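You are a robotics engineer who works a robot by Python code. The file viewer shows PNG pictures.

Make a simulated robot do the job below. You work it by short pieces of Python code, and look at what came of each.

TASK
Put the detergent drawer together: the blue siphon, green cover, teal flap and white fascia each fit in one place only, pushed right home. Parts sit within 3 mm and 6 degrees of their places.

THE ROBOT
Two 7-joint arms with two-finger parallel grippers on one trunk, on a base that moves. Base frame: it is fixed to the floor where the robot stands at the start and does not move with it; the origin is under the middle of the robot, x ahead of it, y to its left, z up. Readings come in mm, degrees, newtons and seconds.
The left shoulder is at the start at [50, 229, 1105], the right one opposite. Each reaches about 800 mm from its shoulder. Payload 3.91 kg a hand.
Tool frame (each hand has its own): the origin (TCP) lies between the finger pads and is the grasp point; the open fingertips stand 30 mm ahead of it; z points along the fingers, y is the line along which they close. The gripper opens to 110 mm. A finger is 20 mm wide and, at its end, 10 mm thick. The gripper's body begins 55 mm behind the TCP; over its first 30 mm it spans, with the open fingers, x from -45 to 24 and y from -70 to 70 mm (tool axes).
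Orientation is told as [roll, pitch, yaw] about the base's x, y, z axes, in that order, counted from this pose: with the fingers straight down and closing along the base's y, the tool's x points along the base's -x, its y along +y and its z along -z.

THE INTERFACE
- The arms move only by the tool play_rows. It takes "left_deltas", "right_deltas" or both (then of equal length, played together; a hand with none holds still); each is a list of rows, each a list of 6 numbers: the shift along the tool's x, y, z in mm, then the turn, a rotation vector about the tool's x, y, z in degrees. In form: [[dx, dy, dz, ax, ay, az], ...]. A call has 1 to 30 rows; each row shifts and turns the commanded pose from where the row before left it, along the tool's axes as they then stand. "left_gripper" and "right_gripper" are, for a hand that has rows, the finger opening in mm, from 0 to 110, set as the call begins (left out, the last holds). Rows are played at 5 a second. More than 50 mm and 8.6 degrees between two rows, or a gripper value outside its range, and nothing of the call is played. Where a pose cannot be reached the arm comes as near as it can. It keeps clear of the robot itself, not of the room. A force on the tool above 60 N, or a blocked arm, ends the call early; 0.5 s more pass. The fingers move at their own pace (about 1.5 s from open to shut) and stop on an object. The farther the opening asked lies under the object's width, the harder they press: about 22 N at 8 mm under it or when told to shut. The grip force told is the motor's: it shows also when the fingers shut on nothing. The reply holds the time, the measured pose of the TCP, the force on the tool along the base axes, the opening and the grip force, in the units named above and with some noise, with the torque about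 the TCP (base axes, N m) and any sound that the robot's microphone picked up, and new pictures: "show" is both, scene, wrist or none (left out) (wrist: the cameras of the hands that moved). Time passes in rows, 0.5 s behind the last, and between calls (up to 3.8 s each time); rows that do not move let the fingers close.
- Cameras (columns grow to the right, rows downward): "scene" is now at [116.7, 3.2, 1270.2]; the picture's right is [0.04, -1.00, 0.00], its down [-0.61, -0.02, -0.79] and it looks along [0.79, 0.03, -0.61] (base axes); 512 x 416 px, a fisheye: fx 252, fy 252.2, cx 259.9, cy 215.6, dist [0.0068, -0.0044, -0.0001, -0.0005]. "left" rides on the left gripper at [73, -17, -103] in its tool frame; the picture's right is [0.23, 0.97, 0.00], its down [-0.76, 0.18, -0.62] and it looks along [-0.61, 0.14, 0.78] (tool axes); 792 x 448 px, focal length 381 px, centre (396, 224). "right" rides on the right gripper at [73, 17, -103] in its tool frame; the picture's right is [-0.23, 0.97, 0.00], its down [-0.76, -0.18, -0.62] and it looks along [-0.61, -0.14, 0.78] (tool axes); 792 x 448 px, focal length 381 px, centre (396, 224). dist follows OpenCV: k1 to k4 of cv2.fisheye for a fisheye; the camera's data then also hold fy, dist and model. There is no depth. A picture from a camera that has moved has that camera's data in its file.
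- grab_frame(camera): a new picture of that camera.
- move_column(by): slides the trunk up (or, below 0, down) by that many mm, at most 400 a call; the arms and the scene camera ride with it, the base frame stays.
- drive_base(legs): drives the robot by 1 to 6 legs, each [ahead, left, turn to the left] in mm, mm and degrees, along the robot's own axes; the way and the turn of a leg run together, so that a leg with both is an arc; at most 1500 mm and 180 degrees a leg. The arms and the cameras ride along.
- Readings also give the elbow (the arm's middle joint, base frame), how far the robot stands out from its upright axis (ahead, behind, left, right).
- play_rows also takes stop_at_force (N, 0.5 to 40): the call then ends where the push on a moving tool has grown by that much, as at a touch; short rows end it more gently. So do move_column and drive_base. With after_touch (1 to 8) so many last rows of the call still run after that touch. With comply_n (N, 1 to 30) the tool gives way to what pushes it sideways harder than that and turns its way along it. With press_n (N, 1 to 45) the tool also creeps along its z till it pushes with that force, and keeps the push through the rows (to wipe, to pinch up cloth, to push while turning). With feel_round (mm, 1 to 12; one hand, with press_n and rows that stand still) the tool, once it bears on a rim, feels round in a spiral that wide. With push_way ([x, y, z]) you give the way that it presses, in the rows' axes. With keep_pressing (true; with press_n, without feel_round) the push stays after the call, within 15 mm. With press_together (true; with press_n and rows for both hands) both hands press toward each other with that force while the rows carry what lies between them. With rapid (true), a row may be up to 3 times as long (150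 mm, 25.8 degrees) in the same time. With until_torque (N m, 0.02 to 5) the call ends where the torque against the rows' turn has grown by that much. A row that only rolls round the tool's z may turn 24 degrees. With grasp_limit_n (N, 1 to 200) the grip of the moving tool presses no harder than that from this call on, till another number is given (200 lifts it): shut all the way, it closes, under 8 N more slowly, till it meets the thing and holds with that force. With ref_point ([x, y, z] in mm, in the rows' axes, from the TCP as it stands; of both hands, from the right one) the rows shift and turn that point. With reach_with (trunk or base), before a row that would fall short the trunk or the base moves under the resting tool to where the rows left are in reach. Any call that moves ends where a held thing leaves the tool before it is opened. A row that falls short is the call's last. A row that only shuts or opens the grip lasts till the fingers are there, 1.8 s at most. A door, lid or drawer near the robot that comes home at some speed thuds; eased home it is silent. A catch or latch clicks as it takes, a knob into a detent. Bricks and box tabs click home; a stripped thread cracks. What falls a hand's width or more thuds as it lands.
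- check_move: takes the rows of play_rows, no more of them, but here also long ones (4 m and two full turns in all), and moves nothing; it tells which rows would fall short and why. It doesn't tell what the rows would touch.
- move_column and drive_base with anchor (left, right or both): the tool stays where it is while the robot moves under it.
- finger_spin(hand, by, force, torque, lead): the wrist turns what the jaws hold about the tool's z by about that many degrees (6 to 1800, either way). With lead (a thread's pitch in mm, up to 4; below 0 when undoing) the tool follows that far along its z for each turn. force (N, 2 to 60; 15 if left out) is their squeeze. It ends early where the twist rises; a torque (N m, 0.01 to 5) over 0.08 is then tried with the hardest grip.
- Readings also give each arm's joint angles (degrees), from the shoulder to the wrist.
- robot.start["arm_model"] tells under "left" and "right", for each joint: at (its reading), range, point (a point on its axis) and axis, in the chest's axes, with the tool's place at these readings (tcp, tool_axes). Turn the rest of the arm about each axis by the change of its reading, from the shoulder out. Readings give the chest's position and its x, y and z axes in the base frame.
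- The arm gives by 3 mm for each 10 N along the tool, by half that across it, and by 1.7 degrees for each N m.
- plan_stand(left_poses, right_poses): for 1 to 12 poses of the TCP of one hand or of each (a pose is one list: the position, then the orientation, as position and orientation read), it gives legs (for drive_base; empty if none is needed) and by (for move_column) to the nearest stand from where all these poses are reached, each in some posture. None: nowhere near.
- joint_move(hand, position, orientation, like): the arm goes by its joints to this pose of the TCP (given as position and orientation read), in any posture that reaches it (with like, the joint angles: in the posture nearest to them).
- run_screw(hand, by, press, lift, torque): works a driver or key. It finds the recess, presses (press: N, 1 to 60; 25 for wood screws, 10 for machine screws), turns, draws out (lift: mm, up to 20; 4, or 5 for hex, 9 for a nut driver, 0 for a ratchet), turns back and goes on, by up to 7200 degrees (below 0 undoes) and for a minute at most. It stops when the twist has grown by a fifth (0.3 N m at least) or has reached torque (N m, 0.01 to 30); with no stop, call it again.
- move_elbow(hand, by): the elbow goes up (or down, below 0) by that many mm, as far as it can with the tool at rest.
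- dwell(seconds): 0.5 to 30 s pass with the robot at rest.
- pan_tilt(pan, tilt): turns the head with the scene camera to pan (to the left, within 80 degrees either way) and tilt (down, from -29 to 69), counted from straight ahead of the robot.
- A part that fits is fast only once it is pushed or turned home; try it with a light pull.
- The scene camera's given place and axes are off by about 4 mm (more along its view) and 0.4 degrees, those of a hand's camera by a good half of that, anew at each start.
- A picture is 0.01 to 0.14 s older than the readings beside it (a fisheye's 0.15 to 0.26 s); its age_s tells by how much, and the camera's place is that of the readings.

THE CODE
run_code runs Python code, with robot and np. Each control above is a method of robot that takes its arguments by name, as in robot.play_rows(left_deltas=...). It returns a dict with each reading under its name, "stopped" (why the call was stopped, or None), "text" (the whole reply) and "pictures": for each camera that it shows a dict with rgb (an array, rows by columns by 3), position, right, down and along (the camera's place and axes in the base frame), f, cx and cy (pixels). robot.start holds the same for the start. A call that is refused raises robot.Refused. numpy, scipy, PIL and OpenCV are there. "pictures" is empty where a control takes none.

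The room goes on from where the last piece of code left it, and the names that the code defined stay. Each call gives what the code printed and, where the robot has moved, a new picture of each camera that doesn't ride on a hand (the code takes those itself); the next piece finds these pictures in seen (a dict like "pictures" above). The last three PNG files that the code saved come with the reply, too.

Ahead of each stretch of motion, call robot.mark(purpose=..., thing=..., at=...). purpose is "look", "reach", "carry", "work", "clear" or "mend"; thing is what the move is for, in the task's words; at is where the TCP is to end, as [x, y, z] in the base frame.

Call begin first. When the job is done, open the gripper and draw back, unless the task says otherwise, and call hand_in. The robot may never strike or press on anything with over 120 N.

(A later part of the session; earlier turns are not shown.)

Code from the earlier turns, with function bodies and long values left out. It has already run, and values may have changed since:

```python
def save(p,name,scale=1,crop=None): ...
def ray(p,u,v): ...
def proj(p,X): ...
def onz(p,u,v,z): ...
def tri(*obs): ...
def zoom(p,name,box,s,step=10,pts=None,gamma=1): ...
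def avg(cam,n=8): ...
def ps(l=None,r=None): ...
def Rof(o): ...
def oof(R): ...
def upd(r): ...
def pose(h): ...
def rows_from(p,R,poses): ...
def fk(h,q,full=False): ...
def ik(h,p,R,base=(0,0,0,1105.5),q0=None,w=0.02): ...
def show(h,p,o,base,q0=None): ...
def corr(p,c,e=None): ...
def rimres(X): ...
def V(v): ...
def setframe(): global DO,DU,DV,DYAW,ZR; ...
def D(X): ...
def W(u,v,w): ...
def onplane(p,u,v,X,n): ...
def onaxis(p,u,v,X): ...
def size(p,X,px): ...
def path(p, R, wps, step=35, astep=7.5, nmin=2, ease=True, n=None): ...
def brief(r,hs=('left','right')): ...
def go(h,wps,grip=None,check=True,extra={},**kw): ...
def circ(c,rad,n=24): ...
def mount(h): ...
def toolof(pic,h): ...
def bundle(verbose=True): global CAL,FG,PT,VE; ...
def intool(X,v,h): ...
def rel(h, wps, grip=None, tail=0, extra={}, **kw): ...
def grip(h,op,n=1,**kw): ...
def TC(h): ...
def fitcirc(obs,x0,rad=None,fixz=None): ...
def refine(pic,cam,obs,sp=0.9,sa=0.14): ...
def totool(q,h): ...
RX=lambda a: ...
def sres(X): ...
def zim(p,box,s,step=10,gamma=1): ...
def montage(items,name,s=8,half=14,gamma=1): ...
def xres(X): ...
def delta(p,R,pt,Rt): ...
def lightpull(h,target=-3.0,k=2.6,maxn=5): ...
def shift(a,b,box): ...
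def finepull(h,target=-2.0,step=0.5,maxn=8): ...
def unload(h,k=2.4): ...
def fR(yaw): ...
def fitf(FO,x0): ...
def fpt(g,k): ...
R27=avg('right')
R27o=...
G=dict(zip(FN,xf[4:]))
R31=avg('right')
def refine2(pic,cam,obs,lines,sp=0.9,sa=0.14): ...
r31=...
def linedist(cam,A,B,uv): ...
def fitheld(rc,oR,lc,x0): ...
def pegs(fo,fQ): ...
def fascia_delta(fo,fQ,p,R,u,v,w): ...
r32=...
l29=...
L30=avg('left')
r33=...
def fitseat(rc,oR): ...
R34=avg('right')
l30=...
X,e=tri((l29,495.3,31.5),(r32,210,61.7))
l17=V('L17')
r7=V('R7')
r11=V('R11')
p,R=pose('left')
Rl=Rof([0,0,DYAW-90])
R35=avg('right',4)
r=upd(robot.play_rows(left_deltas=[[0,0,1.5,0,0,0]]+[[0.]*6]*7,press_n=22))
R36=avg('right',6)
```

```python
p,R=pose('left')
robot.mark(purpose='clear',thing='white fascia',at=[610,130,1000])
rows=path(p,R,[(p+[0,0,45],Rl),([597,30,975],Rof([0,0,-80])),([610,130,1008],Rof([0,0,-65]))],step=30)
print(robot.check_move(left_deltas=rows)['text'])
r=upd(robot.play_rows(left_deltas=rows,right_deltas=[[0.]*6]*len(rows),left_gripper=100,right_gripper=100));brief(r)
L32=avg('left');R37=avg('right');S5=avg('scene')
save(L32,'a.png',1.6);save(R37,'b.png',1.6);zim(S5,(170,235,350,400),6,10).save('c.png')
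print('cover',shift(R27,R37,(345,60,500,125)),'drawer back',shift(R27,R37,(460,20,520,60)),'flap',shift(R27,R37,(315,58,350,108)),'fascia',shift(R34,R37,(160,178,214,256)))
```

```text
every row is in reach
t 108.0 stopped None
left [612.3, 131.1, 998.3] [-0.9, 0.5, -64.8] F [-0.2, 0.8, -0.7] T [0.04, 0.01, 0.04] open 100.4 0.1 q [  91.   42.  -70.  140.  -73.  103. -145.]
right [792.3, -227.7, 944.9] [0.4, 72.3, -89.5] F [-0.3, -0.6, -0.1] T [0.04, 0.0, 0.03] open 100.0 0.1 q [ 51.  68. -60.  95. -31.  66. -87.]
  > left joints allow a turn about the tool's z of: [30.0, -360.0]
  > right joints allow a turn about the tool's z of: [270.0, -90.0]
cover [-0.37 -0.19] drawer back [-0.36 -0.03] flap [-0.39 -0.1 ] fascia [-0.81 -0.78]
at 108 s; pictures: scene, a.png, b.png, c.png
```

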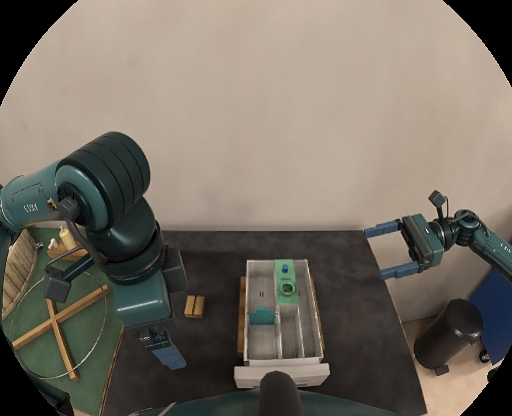

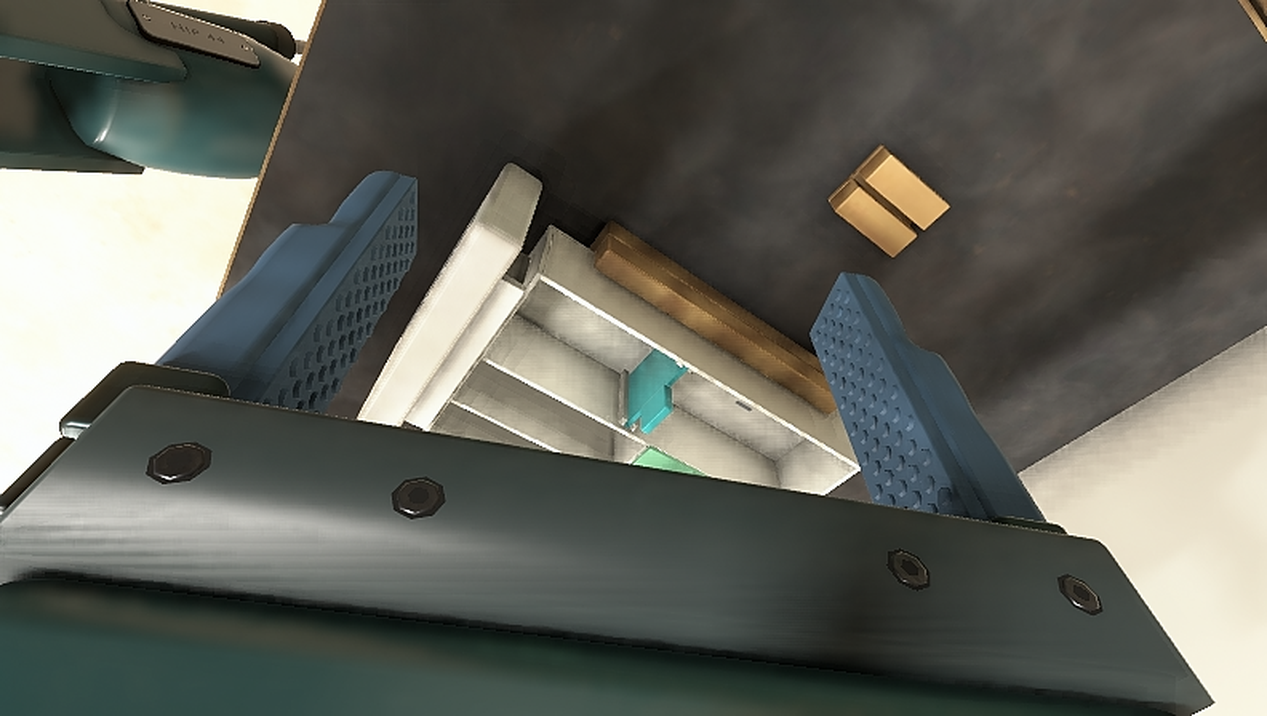

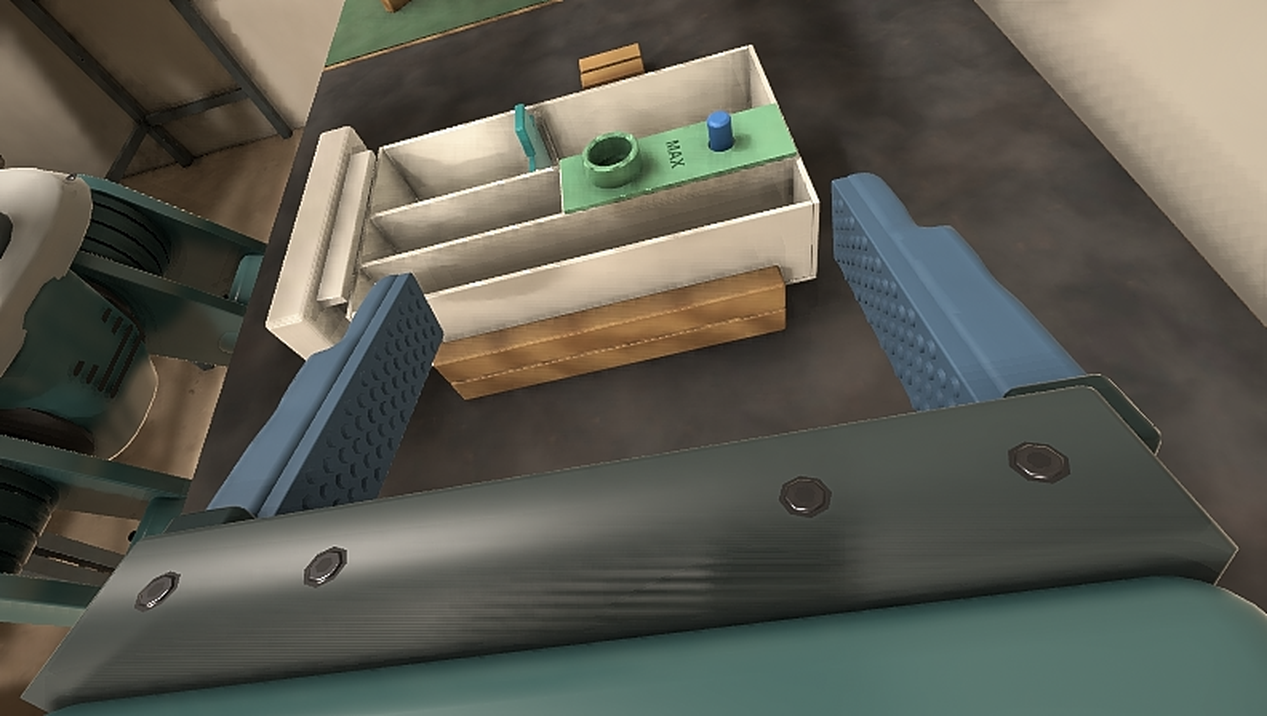

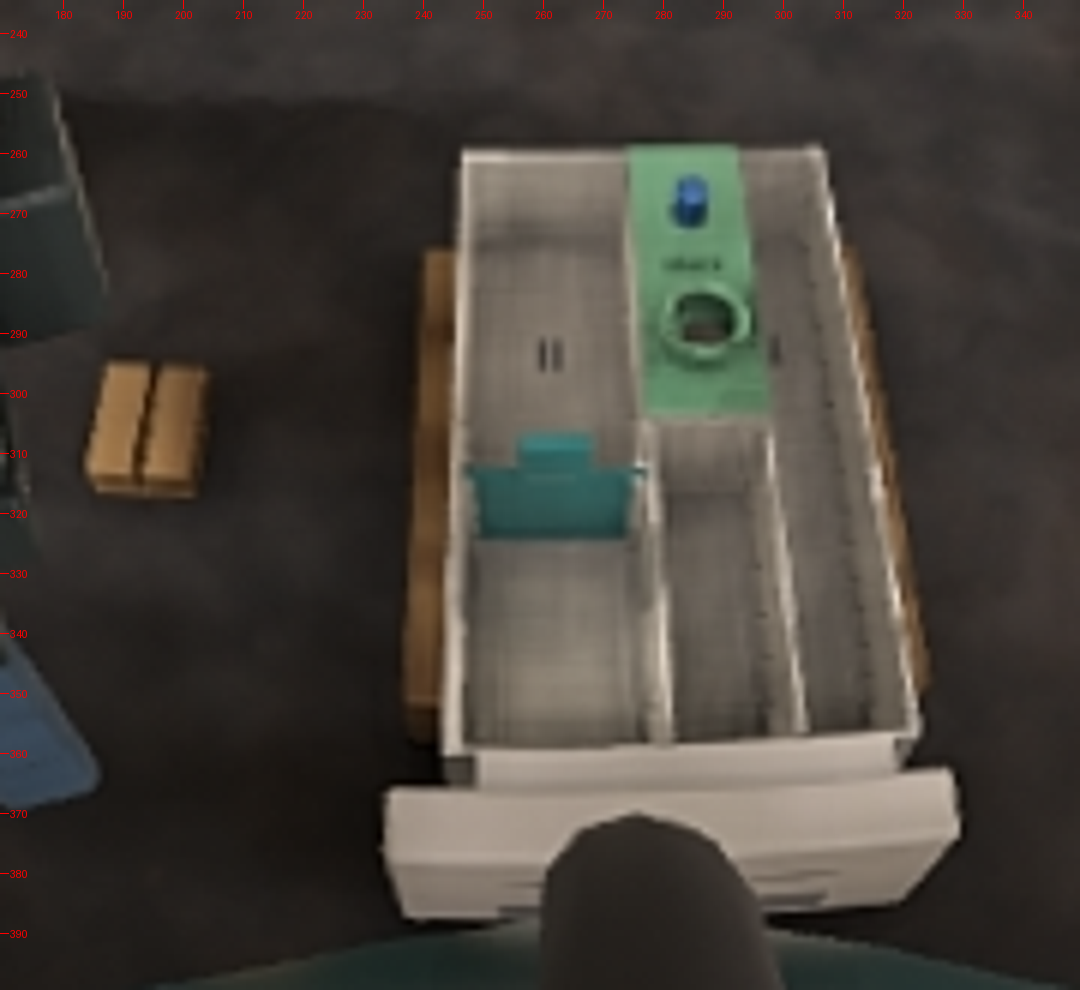

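```python
print('fascia',shift(R35,R37,(160,165,212,208)),'drawer front',shift(R35,R37,(232,85,290,160)))
zim(R37,(160,70,270,225),6,10).save('a.png')
```

```text
fascia [-0.5  -0.31] drawer front [-0.78 -0.29]
at 108 s; pictures: a.png
```

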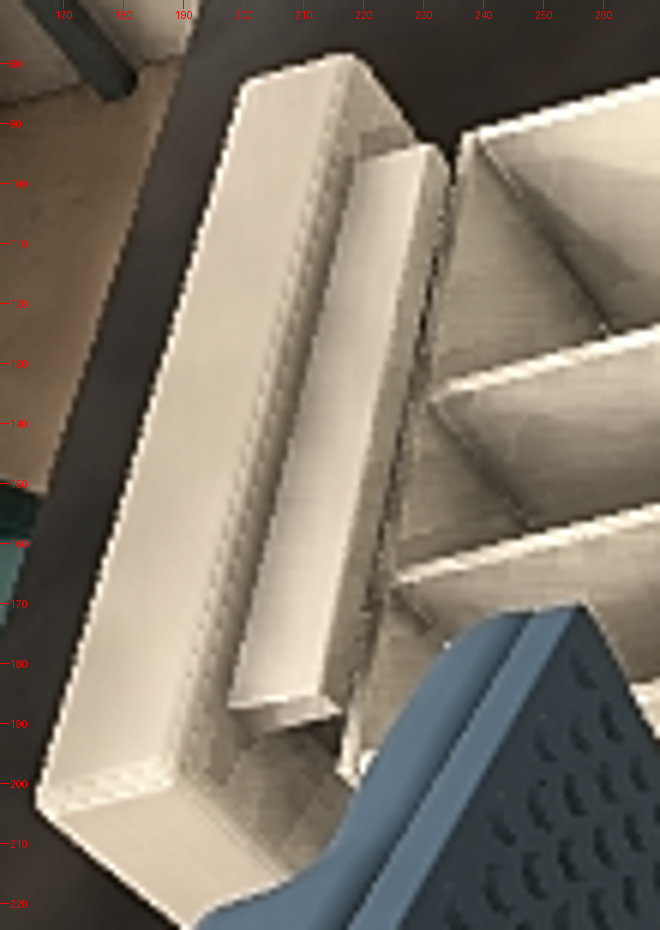

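Request:
hand_in()

```text
Handed in.
```

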